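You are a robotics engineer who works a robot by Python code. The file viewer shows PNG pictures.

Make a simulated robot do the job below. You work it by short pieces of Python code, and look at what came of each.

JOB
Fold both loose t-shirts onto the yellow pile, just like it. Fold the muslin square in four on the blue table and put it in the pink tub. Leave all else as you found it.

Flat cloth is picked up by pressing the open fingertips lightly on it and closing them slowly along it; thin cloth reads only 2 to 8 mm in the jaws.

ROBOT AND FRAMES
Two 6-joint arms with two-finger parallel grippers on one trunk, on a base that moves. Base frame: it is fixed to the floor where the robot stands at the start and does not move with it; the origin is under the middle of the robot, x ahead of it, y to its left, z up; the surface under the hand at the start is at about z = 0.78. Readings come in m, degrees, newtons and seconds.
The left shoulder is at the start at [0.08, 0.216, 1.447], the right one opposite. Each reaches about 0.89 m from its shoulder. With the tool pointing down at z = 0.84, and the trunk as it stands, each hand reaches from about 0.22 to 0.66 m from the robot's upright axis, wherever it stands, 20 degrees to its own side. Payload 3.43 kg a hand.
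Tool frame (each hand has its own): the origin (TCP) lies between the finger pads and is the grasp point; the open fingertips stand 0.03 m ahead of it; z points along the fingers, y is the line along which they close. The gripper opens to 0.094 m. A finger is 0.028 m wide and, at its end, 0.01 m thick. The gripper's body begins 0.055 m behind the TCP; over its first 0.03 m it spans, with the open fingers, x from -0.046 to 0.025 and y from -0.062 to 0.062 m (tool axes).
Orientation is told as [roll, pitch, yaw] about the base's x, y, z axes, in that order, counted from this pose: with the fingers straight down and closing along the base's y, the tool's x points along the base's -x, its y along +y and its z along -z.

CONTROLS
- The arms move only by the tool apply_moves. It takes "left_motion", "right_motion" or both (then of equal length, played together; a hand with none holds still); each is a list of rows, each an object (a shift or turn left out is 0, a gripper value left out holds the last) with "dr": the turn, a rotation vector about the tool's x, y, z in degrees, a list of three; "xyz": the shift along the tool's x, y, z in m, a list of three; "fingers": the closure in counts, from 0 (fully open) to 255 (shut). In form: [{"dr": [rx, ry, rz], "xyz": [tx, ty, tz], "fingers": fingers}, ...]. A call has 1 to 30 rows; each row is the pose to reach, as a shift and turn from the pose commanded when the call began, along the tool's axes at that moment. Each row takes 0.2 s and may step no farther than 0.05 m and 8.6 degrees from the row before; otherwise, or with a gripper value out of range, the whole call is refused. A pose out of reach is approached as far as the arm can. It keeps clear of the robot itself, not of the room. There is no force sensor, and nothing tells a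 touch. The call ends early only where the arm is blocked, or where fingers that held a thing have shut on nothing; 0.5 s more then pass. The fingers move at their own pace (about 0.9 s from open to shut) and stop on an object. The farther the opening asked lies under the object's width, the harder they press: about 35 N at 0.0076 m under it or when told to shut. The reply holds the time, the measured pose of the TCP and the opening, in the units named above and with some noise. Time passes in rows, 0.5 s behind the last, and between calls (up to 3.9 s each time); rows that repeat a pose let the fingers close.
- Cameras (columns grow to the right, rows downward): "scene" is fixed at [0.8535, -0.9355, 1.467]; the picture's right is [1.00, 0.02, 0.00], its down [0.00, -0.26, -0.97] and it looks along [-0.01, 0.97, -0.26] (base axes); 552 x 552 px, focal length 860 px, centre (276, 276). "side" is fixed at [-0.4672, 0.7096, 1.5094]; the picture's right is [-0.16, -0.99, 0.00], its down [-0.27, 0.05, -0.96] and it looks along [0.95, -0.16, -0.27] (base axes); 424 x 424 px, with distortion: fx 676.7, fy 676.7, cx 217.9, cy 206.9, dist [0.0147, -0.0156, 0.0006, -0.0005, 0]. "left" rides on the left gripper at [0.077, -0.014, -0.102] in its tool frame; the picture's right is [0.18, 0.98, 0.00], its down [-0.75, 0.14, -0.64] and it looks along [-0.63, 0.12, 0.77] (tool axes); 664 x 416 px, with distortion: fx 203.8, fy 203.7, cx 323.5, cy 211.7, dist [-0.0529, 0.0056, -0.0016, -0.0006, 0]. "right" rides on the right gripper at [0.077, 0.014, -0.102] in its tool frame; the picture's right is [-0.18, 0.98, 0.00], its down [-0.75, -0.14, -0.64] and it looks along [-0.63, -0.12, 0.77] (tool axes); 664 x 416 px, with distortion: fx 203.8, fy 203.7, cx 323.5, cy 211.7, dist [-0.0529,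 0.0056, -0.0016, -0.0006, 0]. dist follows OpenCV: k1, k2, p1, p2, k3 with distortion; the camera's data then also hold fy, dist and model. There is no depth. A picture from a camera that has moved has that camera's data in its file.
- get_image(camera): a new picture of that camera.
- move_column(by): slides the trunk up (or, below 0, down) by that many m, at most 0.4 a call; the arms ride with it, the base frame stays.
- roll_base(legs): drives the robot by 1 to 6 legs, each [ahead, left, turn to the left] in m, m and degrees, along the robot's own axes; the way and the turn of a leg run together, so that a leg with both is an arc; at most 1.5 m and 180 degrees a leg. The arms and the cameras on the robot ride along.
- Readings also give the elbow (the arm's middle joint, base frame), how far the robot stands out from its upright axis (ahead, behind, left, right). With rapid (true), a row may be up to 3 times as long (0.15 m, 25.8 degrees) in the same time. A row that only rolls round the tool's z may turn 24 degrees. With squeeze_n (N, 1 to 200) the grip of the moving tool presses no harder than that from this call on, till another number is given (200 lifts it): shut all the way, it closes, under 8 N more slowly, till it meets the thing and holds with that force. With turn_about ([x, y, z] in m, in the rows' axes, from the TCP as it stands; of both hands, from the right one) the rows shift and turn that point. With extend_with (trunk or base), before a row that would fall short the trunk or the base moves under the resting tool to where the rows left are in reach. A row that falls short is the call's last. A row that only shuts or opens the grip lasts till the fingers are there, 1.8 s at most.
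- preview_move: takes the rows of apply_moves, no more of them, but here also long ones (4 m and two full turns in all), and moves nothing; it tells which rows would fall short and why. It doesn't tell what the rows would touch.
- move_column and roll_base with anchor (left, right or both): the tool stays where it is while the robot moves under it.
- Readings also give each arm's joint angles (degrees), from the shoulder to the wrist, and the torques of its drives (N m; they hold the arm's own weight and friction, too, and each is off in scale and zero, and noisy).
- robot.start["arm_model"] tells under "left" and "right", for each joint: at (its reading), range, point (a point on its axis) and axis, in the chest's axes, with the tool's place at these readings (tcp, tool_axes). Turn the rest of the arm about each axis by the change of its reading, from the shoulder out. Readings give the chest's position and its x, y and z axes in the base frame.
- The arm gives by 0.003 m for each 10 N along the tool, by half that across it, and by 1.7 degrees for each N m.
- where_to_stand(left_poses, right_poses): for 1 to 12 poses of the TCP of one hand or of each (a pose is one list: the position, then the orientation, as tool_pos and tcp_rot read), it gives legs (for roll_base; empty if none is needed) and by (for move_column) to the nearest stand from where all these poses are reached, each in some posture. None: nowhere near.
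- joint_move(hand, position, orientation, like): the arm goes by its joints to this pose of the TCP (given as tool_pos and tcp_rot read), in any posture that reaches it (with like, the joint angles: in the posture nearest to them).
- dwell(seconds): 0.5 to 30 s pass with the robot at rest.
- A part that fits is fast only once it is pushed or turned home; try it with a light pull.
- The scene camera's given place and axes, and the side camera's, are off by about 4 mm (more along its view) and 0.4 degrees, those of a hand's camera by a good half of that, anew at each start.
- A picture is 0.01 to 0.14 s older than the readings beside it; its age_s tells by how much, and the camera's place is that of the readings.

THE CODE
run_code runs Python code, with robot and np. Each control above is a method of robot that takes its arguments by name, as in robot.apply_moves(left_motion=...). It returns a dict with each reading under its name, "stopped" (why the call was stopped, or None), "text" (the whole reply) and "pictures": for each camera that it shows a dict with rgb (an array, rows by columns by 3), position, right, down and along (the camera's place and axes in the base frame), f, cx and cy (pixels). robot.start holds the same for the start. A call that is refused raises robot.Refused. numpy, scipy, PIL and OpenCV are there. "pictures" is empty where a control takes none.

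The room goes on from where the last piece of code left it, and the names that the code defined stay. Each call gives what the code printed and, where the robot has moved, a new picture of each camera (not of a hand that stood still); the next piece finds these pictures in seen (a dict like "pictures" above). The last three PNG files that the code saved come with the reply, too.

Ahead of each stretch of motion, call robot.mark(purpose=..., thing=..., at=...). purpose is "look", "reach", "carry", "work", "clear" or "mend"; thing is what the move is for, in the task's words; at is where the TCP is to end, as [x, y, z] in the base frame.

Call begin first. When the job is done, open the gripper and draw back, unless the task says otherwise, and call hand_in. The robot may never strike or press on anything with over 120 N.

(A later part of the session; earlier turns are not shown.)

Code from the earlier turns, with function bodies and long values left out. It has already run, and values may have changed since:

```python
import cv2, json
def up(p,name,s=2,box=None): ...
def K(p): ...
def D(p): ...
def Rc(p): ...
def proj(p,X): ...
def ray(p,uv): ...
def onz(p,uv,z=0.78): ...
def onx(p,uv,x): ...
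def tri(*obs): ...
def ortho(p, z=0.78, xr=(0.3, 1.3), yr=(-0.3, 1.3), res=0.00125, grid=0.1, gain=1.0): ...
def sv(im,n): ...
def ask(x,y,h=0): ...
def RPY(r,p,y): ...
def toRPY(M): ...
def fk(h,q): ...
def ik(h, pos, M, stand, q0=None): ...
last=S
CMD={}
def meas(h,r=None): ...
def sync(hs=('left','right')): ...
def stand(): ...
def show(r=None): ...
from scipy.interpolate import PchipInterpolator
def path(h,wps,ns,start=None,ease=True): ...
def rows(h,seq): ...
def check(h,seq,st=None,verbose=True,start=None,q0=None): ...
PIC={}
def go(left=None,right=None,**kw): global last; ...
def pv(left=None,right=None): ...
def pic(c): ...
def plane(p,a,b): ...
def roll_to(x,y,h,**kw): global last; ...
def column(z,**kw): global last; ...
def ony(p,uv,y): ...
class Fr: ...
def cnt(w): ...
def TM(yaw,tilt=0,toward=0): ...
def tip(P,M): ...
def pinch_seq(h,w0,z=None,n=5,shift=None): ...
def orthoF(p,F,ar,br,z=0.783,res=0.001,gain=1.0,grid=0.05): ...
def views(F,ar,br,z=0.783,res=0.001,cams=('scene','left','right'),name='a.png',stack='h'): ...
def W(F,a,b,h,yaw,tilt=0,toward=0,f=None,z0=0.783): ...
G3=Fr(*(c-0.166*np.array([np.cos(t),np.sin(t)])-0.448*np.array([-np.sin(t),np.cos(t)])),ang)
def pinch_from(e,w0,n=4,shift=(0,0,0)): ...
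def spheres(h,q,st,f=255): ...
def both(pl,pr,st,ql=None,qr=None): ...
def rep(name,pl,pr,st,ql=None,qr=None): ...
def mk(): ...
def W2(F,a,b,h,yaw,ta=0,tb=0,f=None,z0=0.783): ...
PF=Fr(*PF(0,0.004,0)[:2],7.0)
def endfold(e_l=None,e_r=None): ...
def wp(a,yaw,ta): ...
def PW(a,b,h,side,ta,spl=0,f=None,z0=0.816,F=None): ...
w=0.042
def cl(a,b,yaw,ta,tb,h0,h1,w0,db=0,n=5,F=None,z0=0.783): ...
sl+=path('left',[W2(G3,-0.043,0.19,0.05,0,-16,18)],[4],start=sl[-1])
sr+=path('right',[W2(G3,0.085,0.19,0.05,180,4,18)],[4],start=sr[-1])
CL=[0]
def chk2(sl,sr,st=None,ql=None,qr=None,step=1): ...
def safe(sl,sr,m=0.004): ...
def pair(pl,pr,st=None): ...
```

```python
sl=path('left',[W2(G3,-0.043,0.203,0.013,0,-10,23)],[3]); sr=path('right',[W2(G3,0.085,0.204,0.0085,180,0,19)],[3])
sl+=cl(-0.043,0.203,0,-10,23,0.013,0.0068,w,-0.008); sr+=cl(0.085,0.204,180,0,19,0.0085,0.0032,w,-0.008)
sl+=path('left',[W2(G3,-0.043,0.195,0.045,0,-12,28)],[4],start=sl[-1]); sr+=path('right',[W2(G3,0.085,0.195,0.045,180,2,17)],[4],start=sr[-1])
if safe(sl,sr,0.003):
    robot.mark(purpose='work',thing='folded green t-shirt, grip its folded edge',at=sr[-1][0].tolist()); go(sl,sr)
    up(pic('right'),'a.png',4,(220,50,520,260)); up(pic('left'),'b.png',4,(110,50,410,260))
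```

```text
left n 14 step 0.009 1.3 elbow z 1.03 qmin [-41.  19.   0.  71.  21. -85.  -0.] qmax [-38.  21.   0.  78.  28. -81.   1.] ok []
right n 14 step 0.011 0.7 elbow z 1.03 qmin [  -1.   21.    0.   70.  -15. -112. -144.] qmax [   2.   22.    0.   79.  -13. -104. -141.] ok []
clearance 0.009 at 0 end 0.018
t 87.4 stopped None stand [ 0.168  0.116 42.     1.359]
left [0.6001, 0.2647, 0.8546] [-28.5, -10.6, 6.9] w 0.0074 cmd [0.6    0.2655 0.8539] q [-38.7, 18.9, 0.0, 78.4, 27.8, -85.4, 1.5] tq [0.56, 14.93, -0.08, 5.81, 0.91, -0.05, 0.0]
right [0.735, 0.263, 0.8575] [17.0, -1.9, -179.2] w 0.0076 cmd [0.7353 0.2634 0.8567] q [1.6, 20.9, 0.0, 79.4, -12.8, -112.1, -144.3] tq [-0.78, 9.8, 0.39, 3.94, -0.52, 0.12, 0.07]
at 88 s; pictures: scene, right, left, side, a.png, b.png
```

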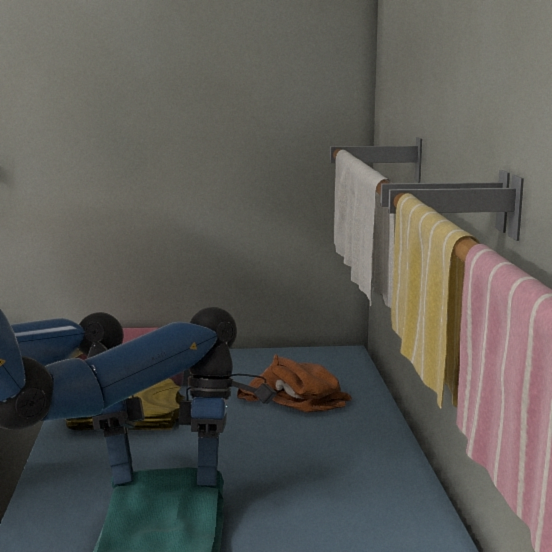

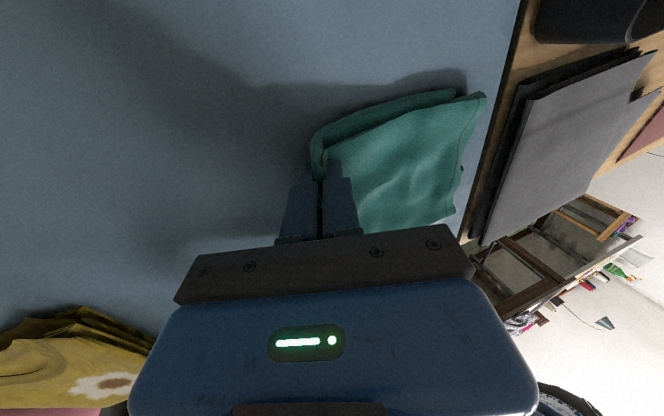

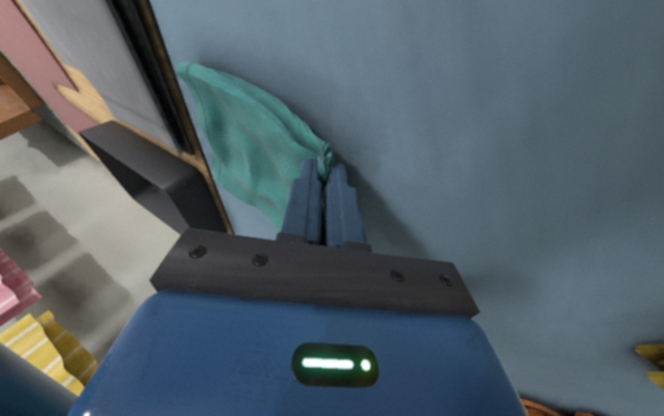

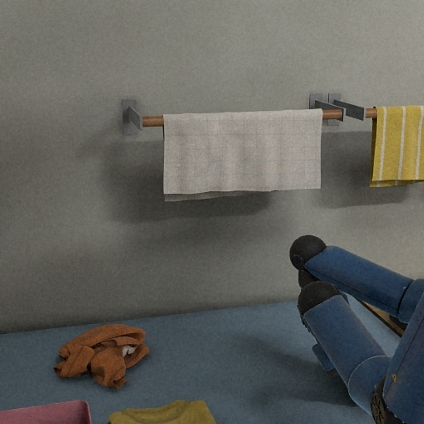

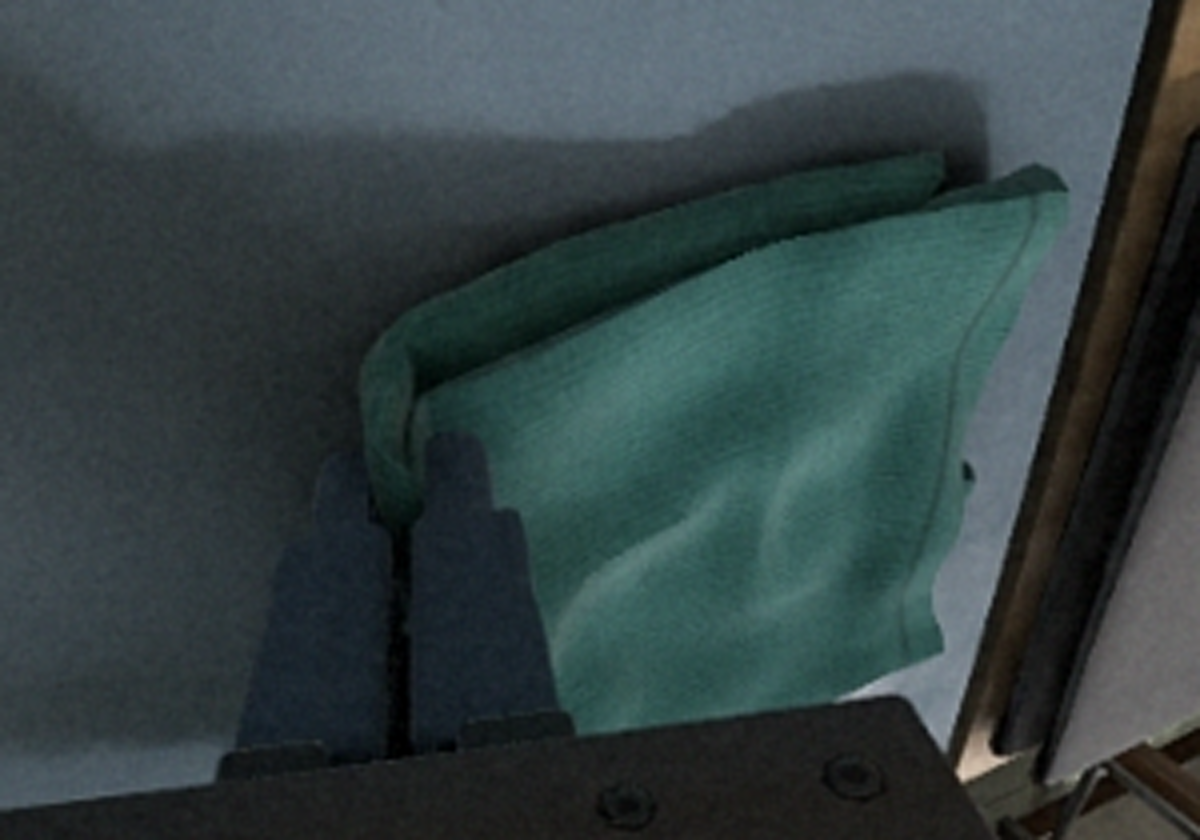

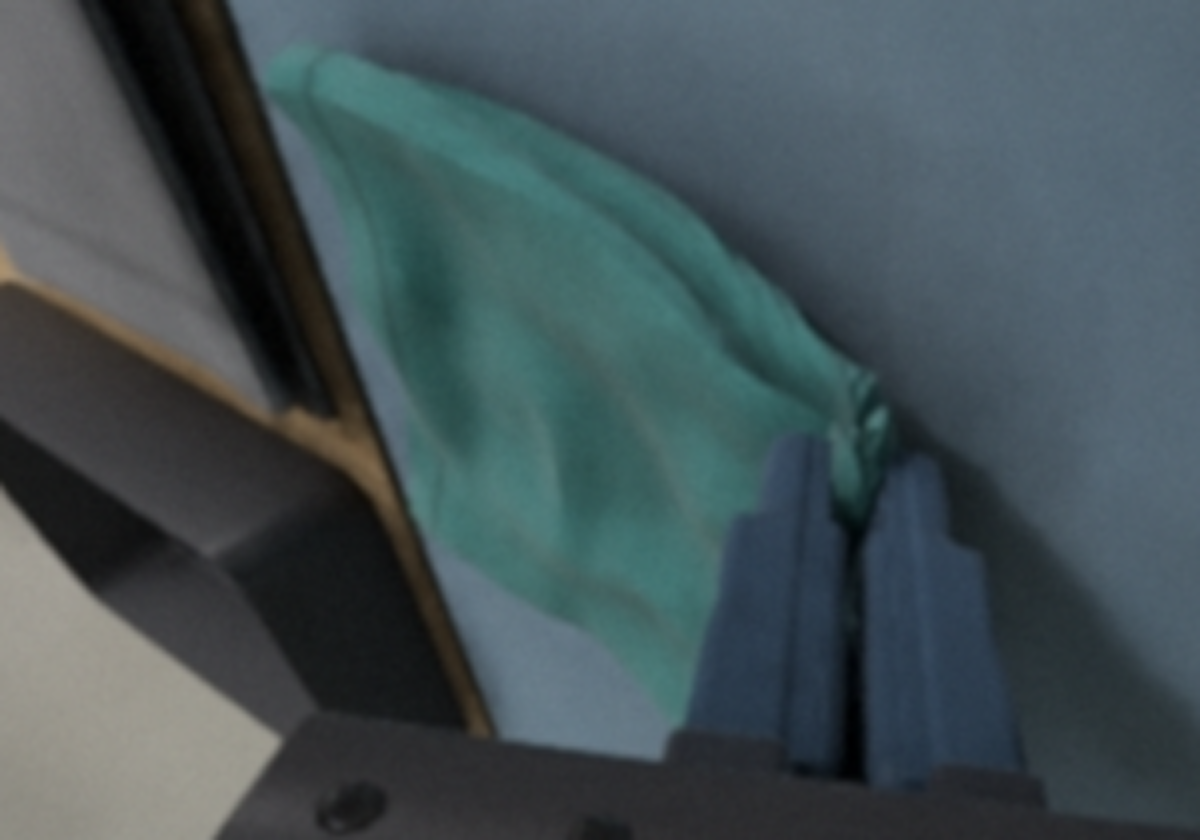

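```python
def PR(x,y,z,phi,sep,tl,tr=None,sL=0,sR=0,f=None):
    """two fingertip poses holding an edge; the jaws close along phi, wrists leaned toward phi by tl/tr and outward by sL/sR"""
    F=Fr(x,y,phi); tr=tl if tr is None else tr
    return PW(0,sep/2,0,'left',tl,sL,f,z,F),PW(0,-sep/2,0,'right',tr,sR,f,z,F)
def pairpath(W_,ns,start=None):
    """W_: rows of PR arguments; interpolated in those terms so the hands keep their spacing"""
    A=np.array([start]+list(W_),float); t=np.r_[0,np.cumsum(ns)]; V=PchipInterpolator(t,A)(np.arange(1,t[-1]+1))
    out=[PR(*v[:9]) for v in V]; fs=[int(round(v[9])) for v in V]
    return [(o[0][0],o[0][1],f) for o,f in zip(out,fs)],[(o[1][0],o[1][1],f) for o,f in zip(out,fs)]
c=G3(0.021,0.195,0); dz=0.07
cur=[c[0],c[1],0.828+dz,91.2,0.128,28,17,12,2,255]
t_=PR(*cur[:9]); print(t_[0][0]-CMD['left'][0],toRPY(t_[0][1]),toRPY(CMD['left'][1]),t_[1][0]-CMD['right'][0],toRPY(t_[1][1]))
e=PF(0.13,0,0)
Wp=[[0.668,0.285,0.975,80,0.128,18,6,14,-6,255],[0.675,0.40,1.028,50,0.128,-2,-10,10,0,255],[0.672,0.55,1.035,20,0.128,-15,-17,5,3,255],[e[0],e[1],1.035,7,0.128,-20,-20,4,4,255]]
ns=[5,7,7,6]
sl,sr=pairpath(Wp,ns,cur); st=stand(); st[3]+=dz
ok=check('left',sl,st,start=t_[0])&check('right',sr,st,start=t_[1]); chk2(sl,sr,st)
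```

```text
[0.   0.   0.07] [-28.5 -10.6   6.9] [-28.5 -10.6   6.9] [-1.11022302e-16  0.00000000e+00  7.00000000e-02] [  17.    -1.9 -179.4]
left n 25 step 0.026 5.7 elbow z 1.10 qmin [ -38.   19.    0.   53.    5. -111. -120.] qmax [ -4.  49.   0.  90.  27. -87.   1.] ok []
right n 25 step 0.021 5.3 elbow z 1.09 qmin [ -26.   17.    0.   67.  -15. -114. -143.] qmax [  2.  42.   0. 103.   1. -95. -33.] BAD [(1, np.float64(0.002), np.float64(0.5)), (2, np.float64(0.004), np.float64(1.3)), (3, np.float64(0.006), np.float64(2.1)), (4, np.float64(0.008), np.float64(2.8)), (5, np.float64(0.009), np.float64(3.3)), (6, np.float64(0.01), np.float64(3.7)), (7, np.float64(0.01), np.float64(3.8)), (8, np.float64(0.009), np.float64(3.4))]
clearance 0.011 at 1 end 0.047
at 88 s; pictures: none, as the robot has not moved
```

```python
Wp=[[0.674,0.29,0.970,78,0.128,17,-1,18,-10,255],[0.682,0.40,1.028,48,0.128,-4,-14,12,-2,255],[0.675,0.55,1.035,20,0.128,-16,-18,5,3,255],[e[0],e[1],1.035,7,0.128,-20,-20,4,4,255]]
sl,sr=pairpath(Wp,ns,cur)
ok=check('left',sl,st,start=t_[0])&check('right',sr,st,start=t_[1]); chk2(sl,sr,st)
if ok and CL[0]>0.005:
    robot.mark(purpose='carry',thing='folded green t-shirt, to the yellow pile',at=PF(-0.085,0,0.86).tolist())
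    column(st[3]); go(sl,sr); cur=Wp[-1]
    up(pic('scene'),'a.png',4,(40,200,280,460)); up(pic('side'),'b.png',4,(0,200,260,424))
```

```text
left n 25 step 0.025 5.8 elbow z 1.10 qmin [ -38.   19.    0.   53.    6. -108. -120.] qmax [ -4.  49.   0.  90.  26. -87.   1.] ok []
right n 25 step 0.021 5.7 elbow z 1.09 qmin [ -26.   14.    0.   67.  -15. -113. -143.] qmax [  2.  42.   0. 106.  -1. -95. -33.] ok []
clearance 0.018 at 0 end 0.047
t 89.0 stopped None stand [ 0.168  0.116 42.     1.429]
left [0.6002, 0.2645, 0.924] [-28.4, -10.6, 6.8] w 0.0074 cmd [0.6002 0.2645 0.924 ] q [-38.8, 18.9, 0.0, 78.3, 27.8, -85.4, 1.5] tq [0.44, 14.74, -0.06, 6.2, 0.83, -0.09, 0.05]
right [0.735, 0.2632, 0.9269] [17.0, -1.9, -179.2] w 0.0076 cmd [0.735  0.2632 0.9269] q [1.6, 20.9, 0.0, 79.2, -12.8, -112.1, -144.3] tq [-0.83, 9.62, -0.2, 4.19, -0.37, 0.21, 0.1]
t 94.7 stopped None stand [ 0.168  0.116 42.     1.429]
left [0.64, 0.7047, 1.0626] [20.2, -3.7, -84.5] w 0.0068 cmd [0.6403 0.7042 1.0631] q [-3.9, 48.9, 0.0, 54.2, 13.8, -87.8, -120.6] tq [0.73, 22.47, -0.08, 6.47, -0.09, 0.31, -0.07]
right [0.6578, 0.5735, 1.0632] [-20.0, -3.7, 98.4] w 0.0072 cmd [0.6564 0.573  1.0631] q [-26.1, 42.2, 0.0, 67.2, -15.5, -95.6, -33.1] tq [0.32, 13.03, 0.21, 4.07, -0.43, 0.39, 0.12]
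at 96 s; pictures: scene, right, left, side, a.png, b.png
```

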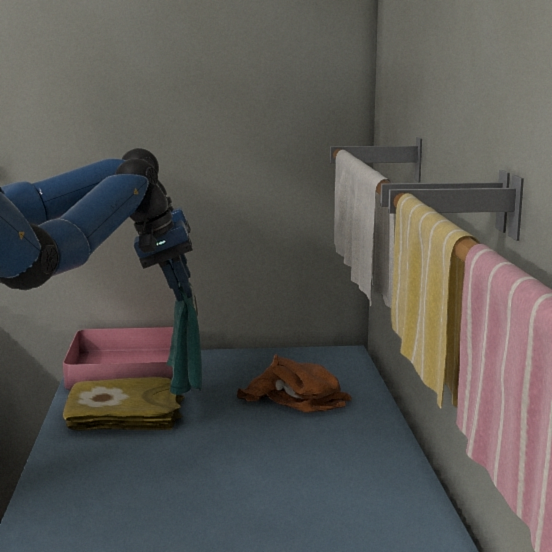

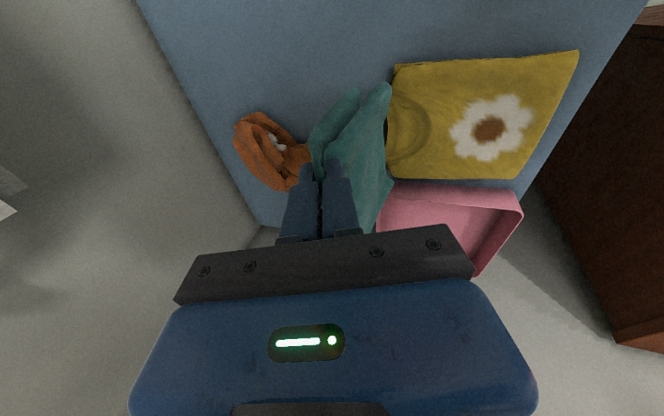

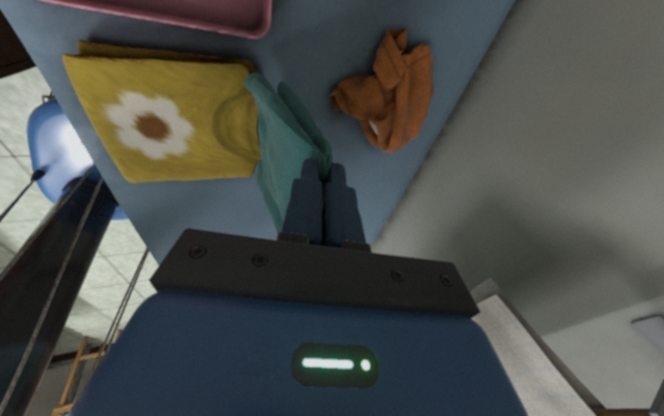

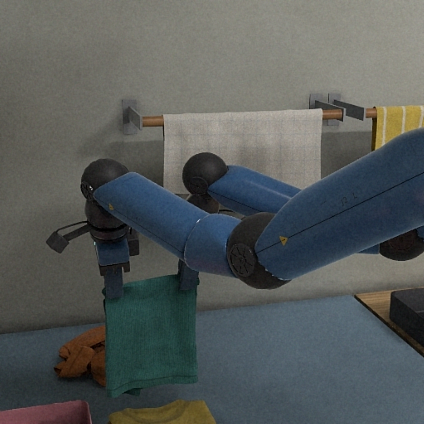

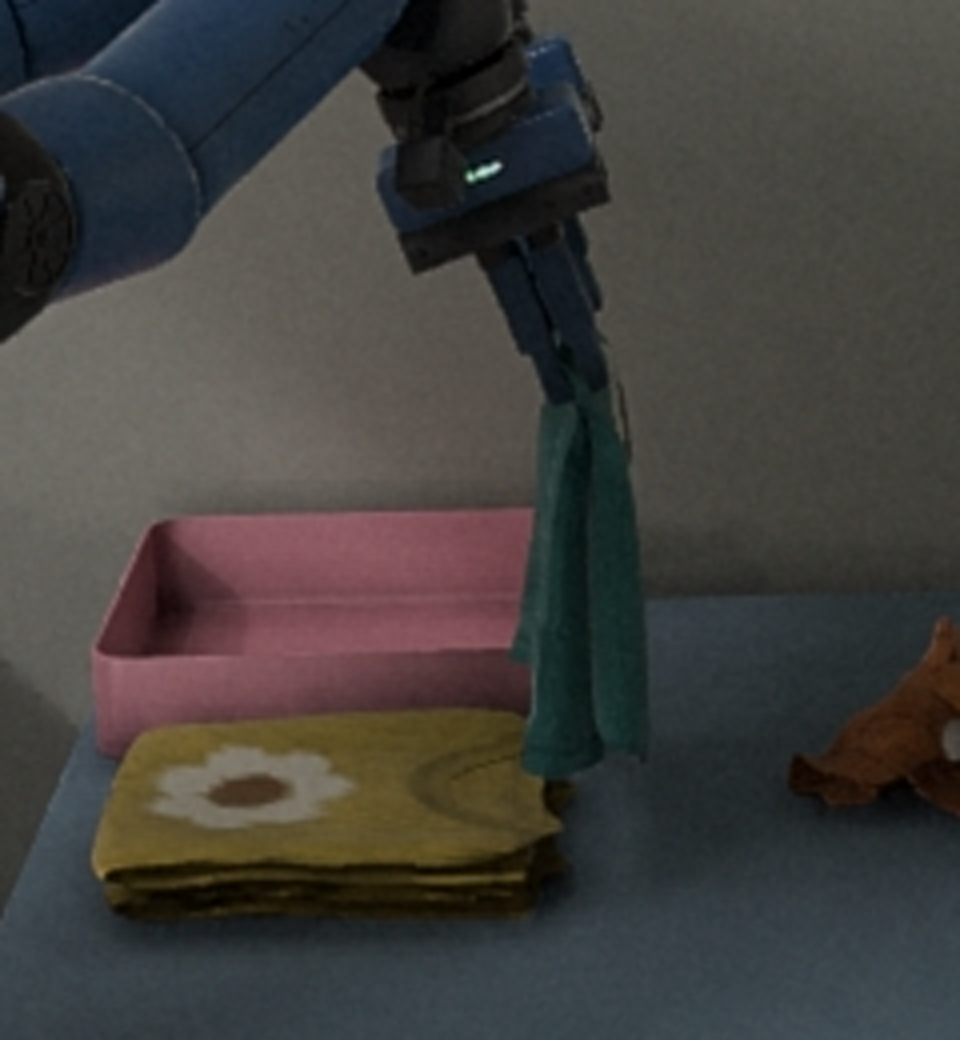

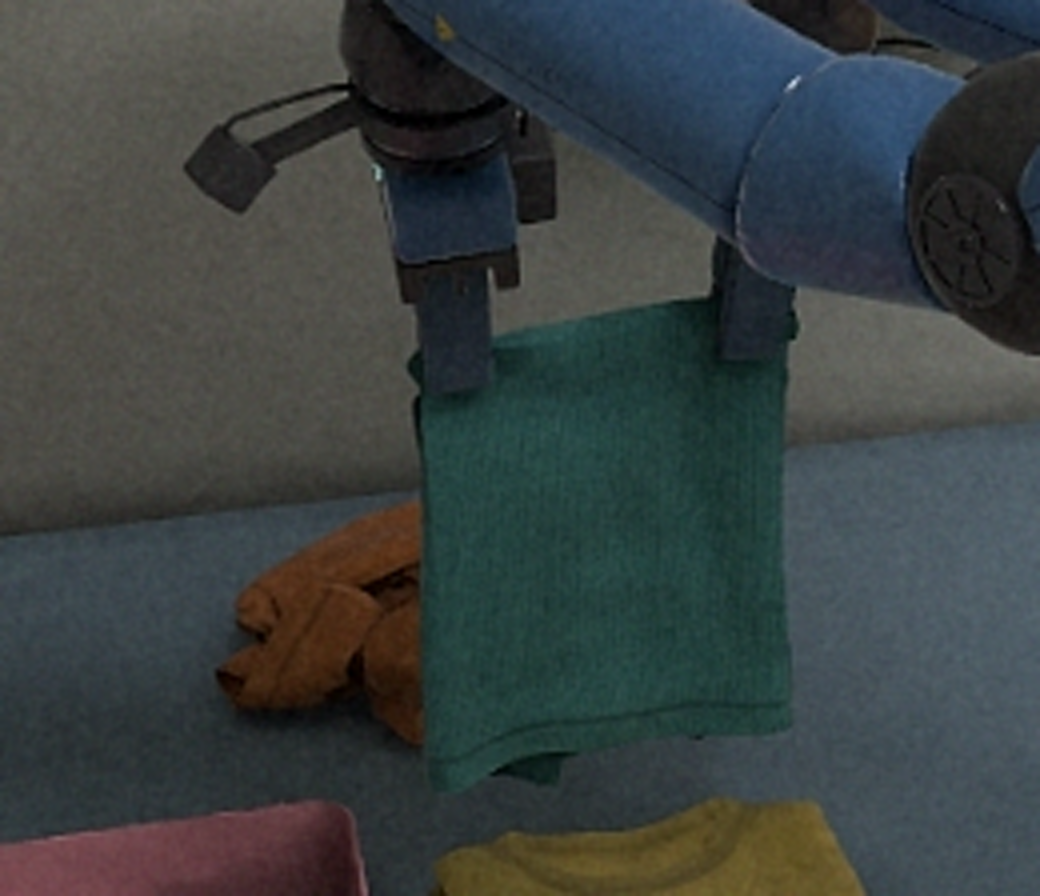

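```python
sc,sd=PIC['scene'],PIC['side']
for nm,o in (('hem L',((sc,[169,365]),(sd,[109,397]))),('hem R',((sc,[174,394]),(sd,[197,382])))):
    X,e_=tri(*o); print(nm,X,e_,PF.inv(X))
def PP(a,b,z,tl,sL,sR,f=255,sep=0.128,dphi=0): q=PF(a,b,0); return [q[0],q[1],z,7+dphi,sep,tl,tl,sL,sR,f]
Wp=[PP(0.128,0,1.016,-22,4,4),PP(0.095,0,0.998,-25,4,4),PP(0.045,0,0.966,-30,3,5),PP(-0.015,0,0.915,-35,2,6)]
sl,sr=pairpath(Wp,[3,3,4,5],cur)
if safe(sl,sr): go(sl,sr); cur=Wp[-1]
up(pic('scene'),'a.png',5,(30,280,240,450))
```

```text
hem L [0.6124 0.7221 0.8469] [0.0078, 0.0078] [[0.0942 0.0873]]
hem R [0.6422 0.5615 0.8471] [0.0047, 0.0047] [[ 0.1042 -0.0757]]
left n 15 step 0.017 1.3 elbow z 1.09 qmin [  -4.   16.    0.   53.   14.  -86. -135.] qmax [   8.   49.    0.   84.   26.  -76. -121.] ok []
right n 15 step 0.017 1.3 elbow z 1.12 qmin [-46.  26.   0.  66. -33. -94. -33.] qmax [-26.  42.   0.  73. -16. -83. -10.] ok []
clearance 0.037 at 14 end 0.037
t 104.8 stopped None stand [ 0.168  0.116 42.     1.429]
left [0.4892, 0.6847, 0.9392] [34.9, -1.5, -84.2] w 0.0067 cmd [0.4896 0.6846 0.9396] q [8.3, 15.3, 0.0, 84.7, 25.4, -75.8, -135.0] tq [0.57, 14.91, -0.03, 6.26, 0.34, 0.45, -0.01]
right [0.5067, 0.5542, 0.9398] [-35.0, -4.9, 100.4] w 0.0072 cmd [0.5058 0.5534 0.9394] q [-45.6, 25.5, 0.0, 69.3, -33.3, -82.8, -10.4] tq [0.08, 10.6, 0.18, 4.47, -0.79, 0.38, -0.05]
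at 106 s; pictures: scene, right, left, side, a.png
```

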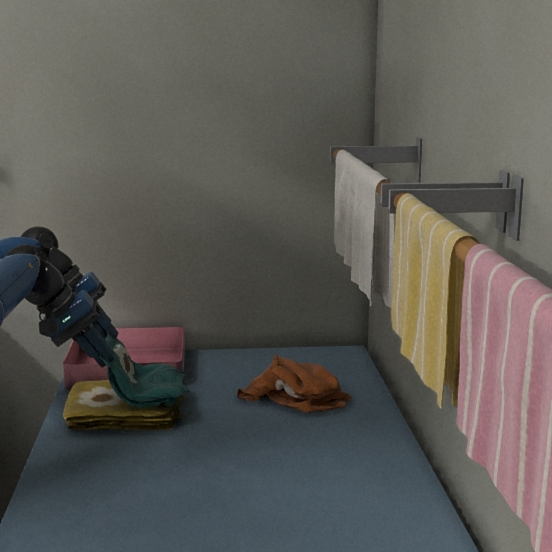

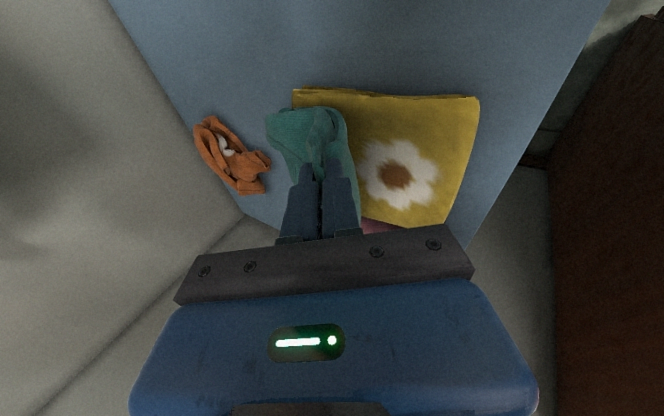

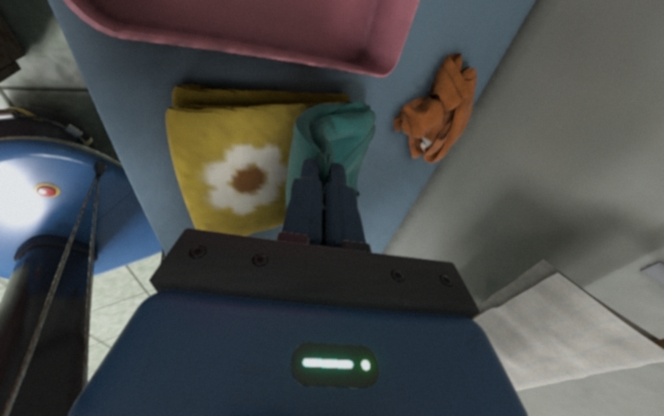

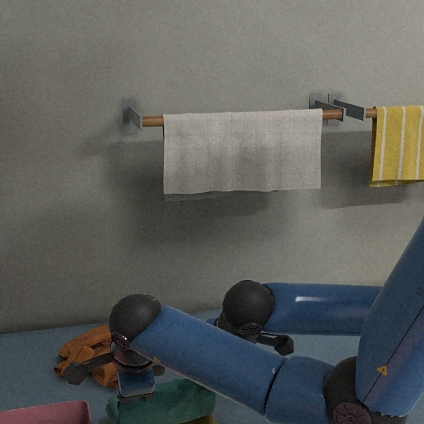

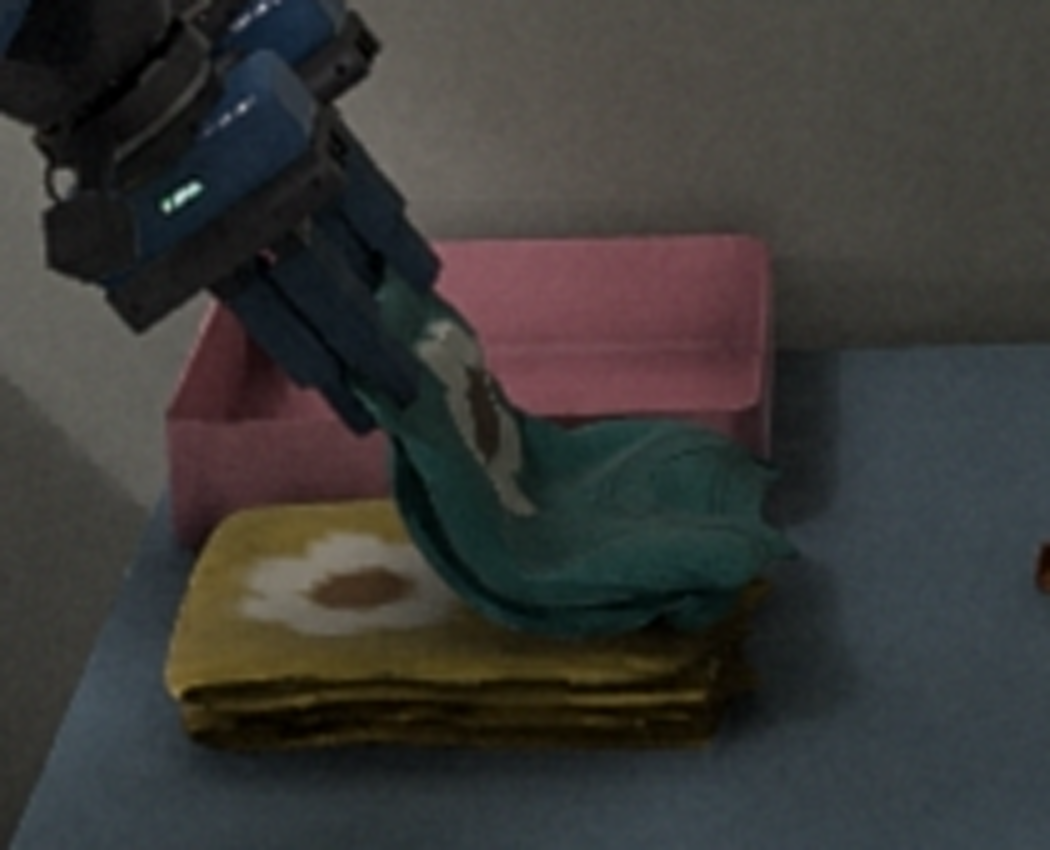

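```python
def avg(c,n=6):
    ps=[robot.get_image(camera=c)['pictures'][c] for _ in range(n)]; p=dict(ps[-1]); p['rgb']=np.mean([q['rgb'] for q in ps],0).astype(np.uint8); PIC[c]=p; return p
def zoom(p,name,s,box,gain=1.0):
    im=np.clip(p['rgb'][box[1]:box[3],box[0]:box[2]]*gain,0,255).astype(np.uint8); sv(cv2.resize(im,None,fx=s,fy=s,interpolation=cv2.INTER_CUBIC),name)
zoom(avg('scene'),'a.png',11,(95,345,200,435),2.2); zoom(avg('left'),'b.png',8,(265,80,395,210),1.7); zoom(avg('right'),'c.png',8,(250,75,380,205),1.7)
```

```text
at 112 s; pictures: a.png, b.png, c.png
```

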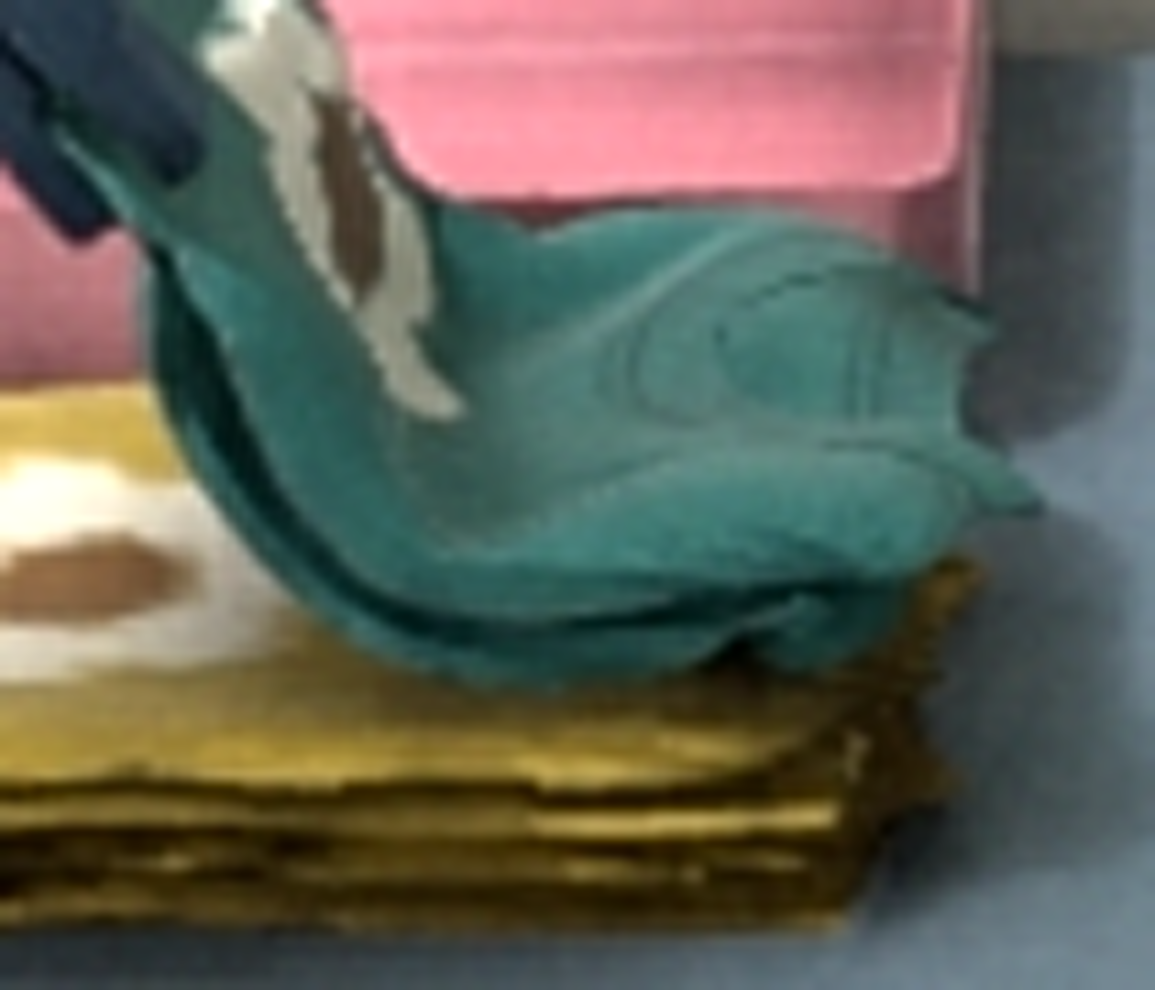

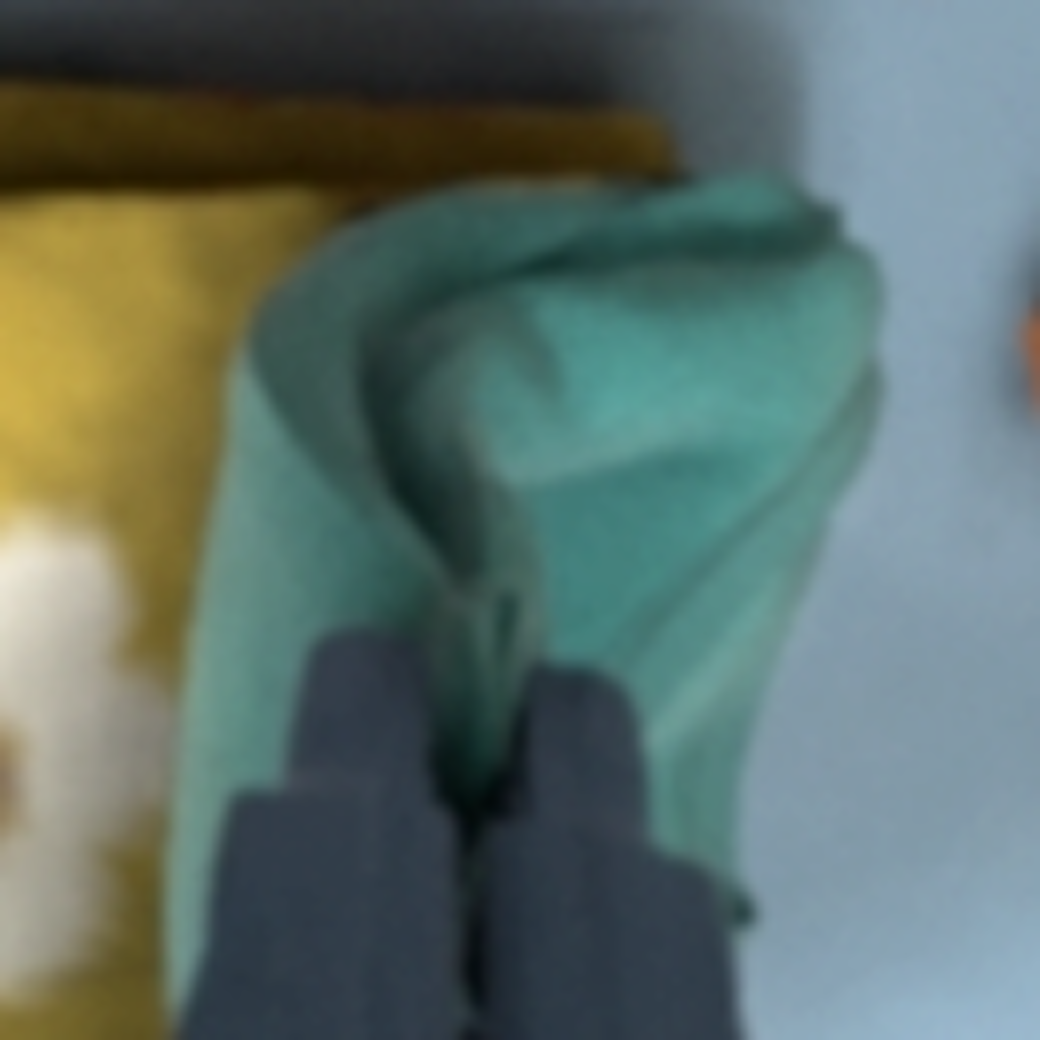

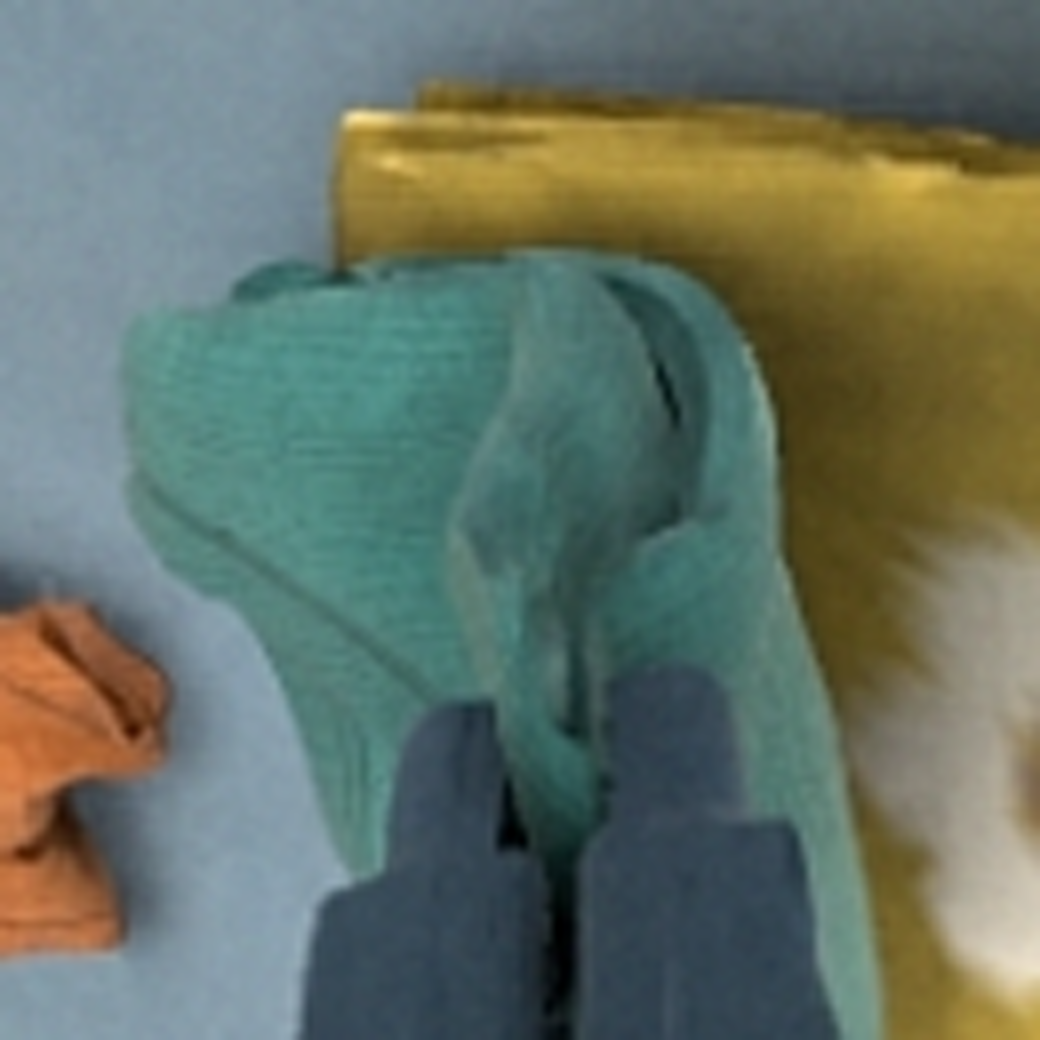

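```python
Wp=[PP(-0.062,-0.005,0.878,-39,1,7),PP(-0.088,-0.007,0.846,-42,0,8),PP(-0.091,-0.007,0.836,-42,0,8)]
sl,sr=pairpath(Wp,[4,3,2],cur)
if safe(sl,sr): go(sl,sr); cur=Wp[-1]
zoom(avg('scene',3),'a.png',7,(35,335,200,445),2.0)
views(PF,(-0.16,0.16),(-0.14,0.14),z=0.832,res=0.0006,name='b.png')
```

```text
left n 9 step 0.016 1.3 elbow z 1.07 qmin [  10.    4.    0.   82.   27.  -74. -152.] qmax [  17.   13.    0.   87.   36.  -62. -137.] ok []
right n 9 step 0.016 1.3 elbow z 1.11 qmin [-57.  23.   0.  52. -44. -82.  -8.] qmax [-47.  25.   0.  68. -35. -74.  10.] ok []
clearance 0.019 at 6 end 0.019
t 114.4 stopped None stand [ 0.168  0.116 42.     1.429]
left [0.4123, 0.6671, 0.859] [42.1, -0.2, -83.1] w 0.0068 cmd [0.4123 0.667  0.8583] q [17.1, 3.5, 0.0, 82.6, 36.7, -62.7, -152.5] tq [1.24, 7.95, -0.09, 5.27, 0.13, 0.26, -0.06]
right [0.4298, 0.5367, 0.8596] [-42.2, -6.2, 102.1] w 0.0072 cmd [0.4286 0.5358 0.8581] q [-56.7, 24.9, 0.0, 52.6, -43.9, -74.0, 10.4] tq [-1.31, 8.71, -0.1, 3.83, -0.53, 0.11, -0.02]
at 118 s; pictures: scene, right, left, side, a.png, b.png
```

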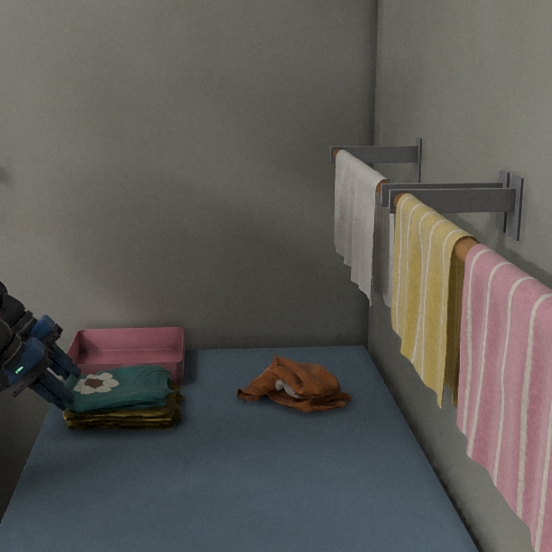

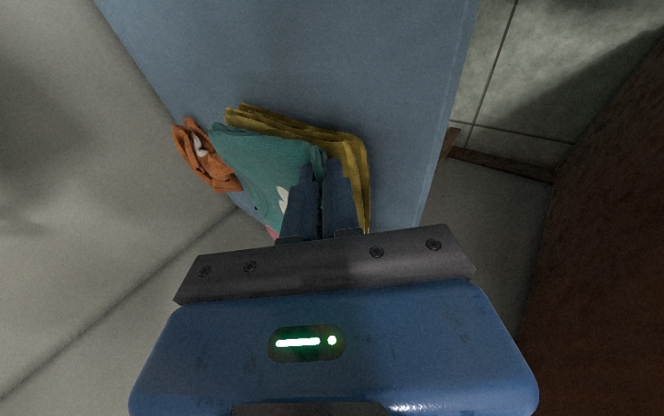

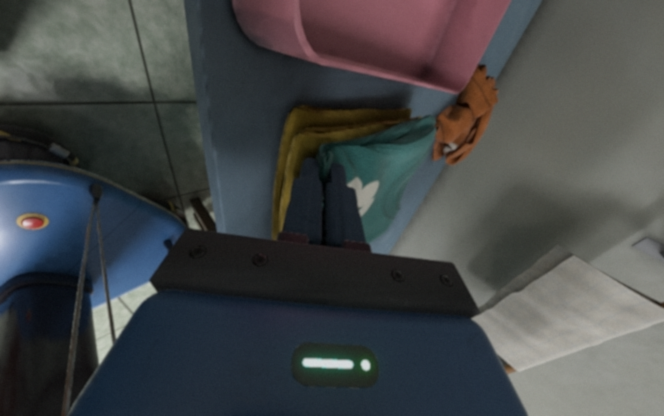

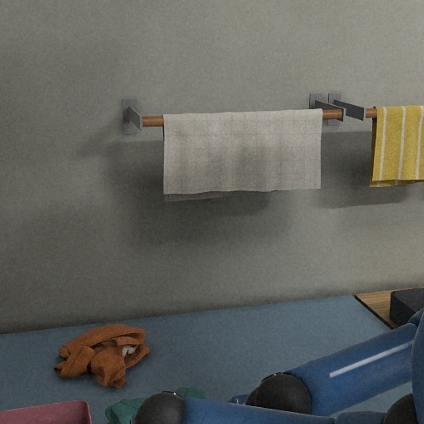

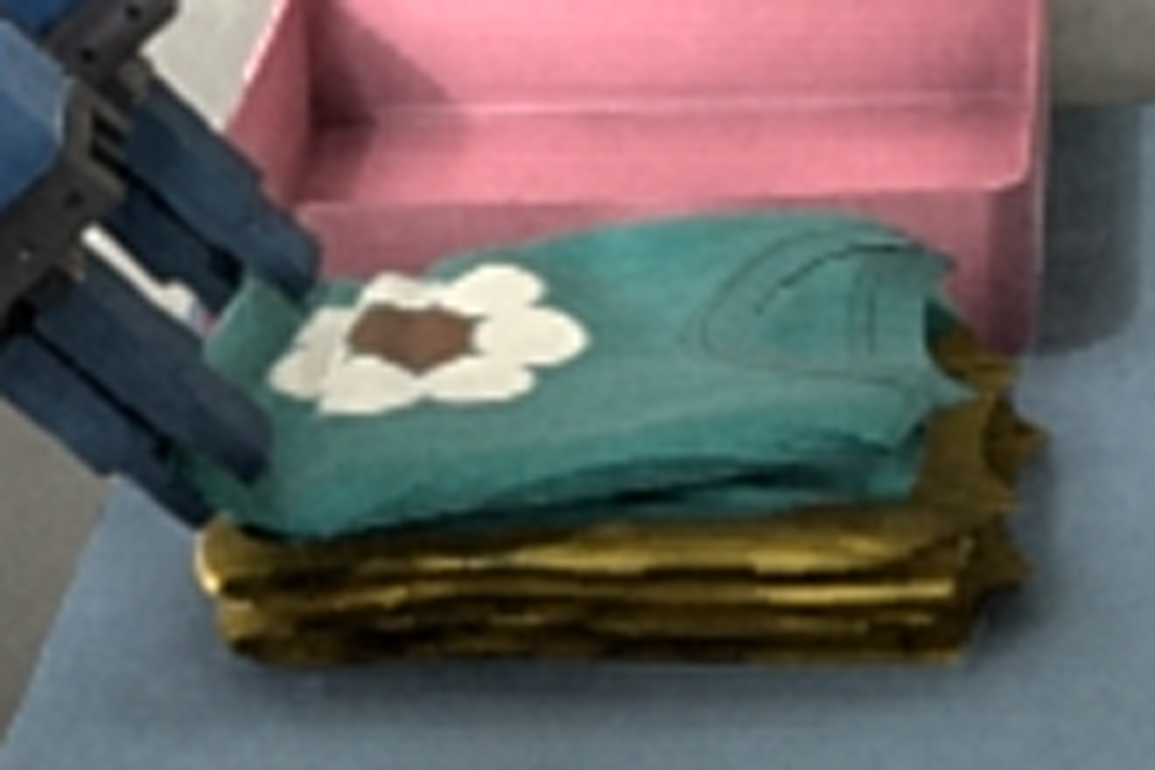

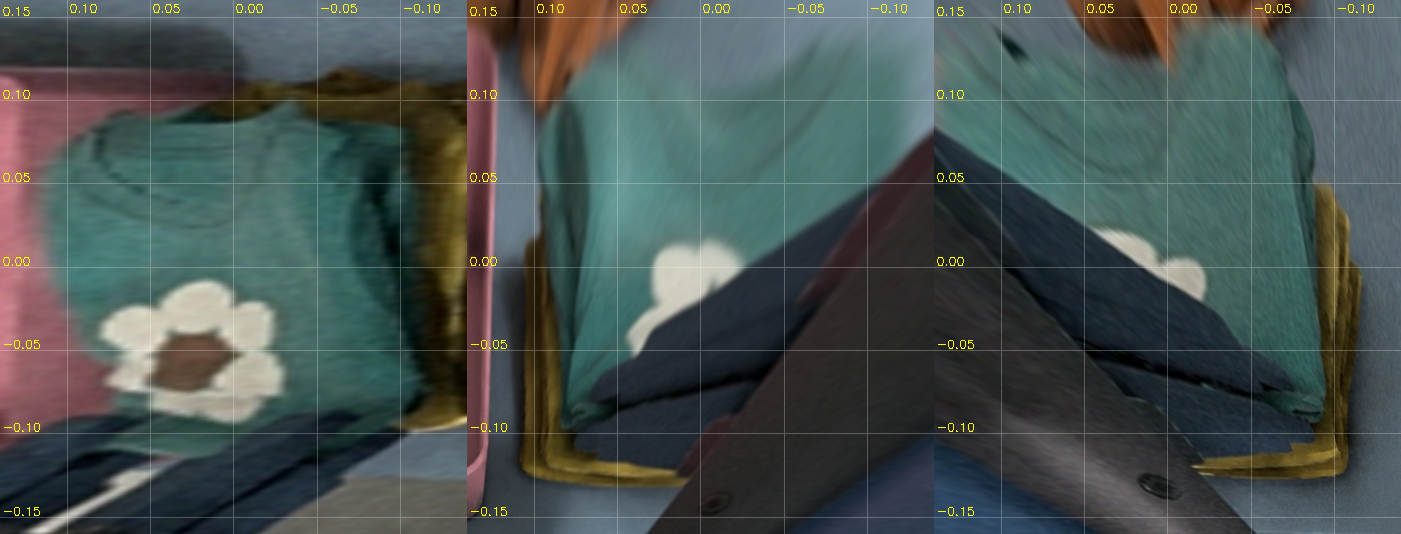

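```python
Wp=[PP(-0.089,-0.007,0.840,-42,0,8,cnt(0.022)),PP(-0.106,-0.007,0.840,-42,0,8,cnt(0.024)),PP(-0.132,-0.007,0.848,-38,0,8,cnt(0.024)),PP(-0.14,-0.007,0.885,-28,2,8,cnt(0.024)),PP(-0.11,-0.007,0.93,-20,4,8,cnt(0.03))]
sl,sr=pairpath(Wp,[3,2,3,3,3],cur)
if safe(sl,sr):
    robot.mark(purpose='clear',thing='folded green t-shirt on the pile',at=sr[-1][0].tolist()); go(sl,sr); cur=Wp[-1]
zoom(avg('scene',3),'a.png',7,(35,335,200,445),2.0)
views(PF,(-0.16,0.16),(-0.14,0.14),z=0.838,res=0.0006,name='b.png')
```

```text
left n 14 step 0.023 3.8 elbow z 1.07 qmin [  12.    0.    0.   83.   17.  -98. -154.] qmax [  21.   12.    0.   98.   37.  -63. -134.] ok []
right n 14 step 0.023 3.7 elbow z 1.11 qmin [-60.  22.   0.  53. -44. -94.  -9.] qmax [-50.  25.   0.  82. -19. -74.  11.] ok []
clearance 0.009 at 6 end 0.044
t 120.7 stopped None stand [ 0.168  0.116 42.     1.429]
left [0.4072, 0.6667, 0.8616] [41.9, -0.2, -83.1] w 0.0249 cmd [0.403  0.668  0.9581] q [17.7, 3.0, 0.0, 83.9, 36.5, -63.8, -152.4] tq [0.66, 10.26, -0.07, 5.98, 1.0, 0.29, -0.07]
right [0.4285, 0.537, 0.8627] [-42.3, -6.1, 102.1] w 0.0222 cmd [0.4194 0.5347 0.9579] q [-56.9, 24.6, 0.0, 53.7, -43.8, -74.7, 9.9] tq [-1.64, 9.95, 0.15, 4.15, -0.87, 0.35, -0.03]
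at 121 s; pictures: scene, right, left, side, a.png, b.png
```

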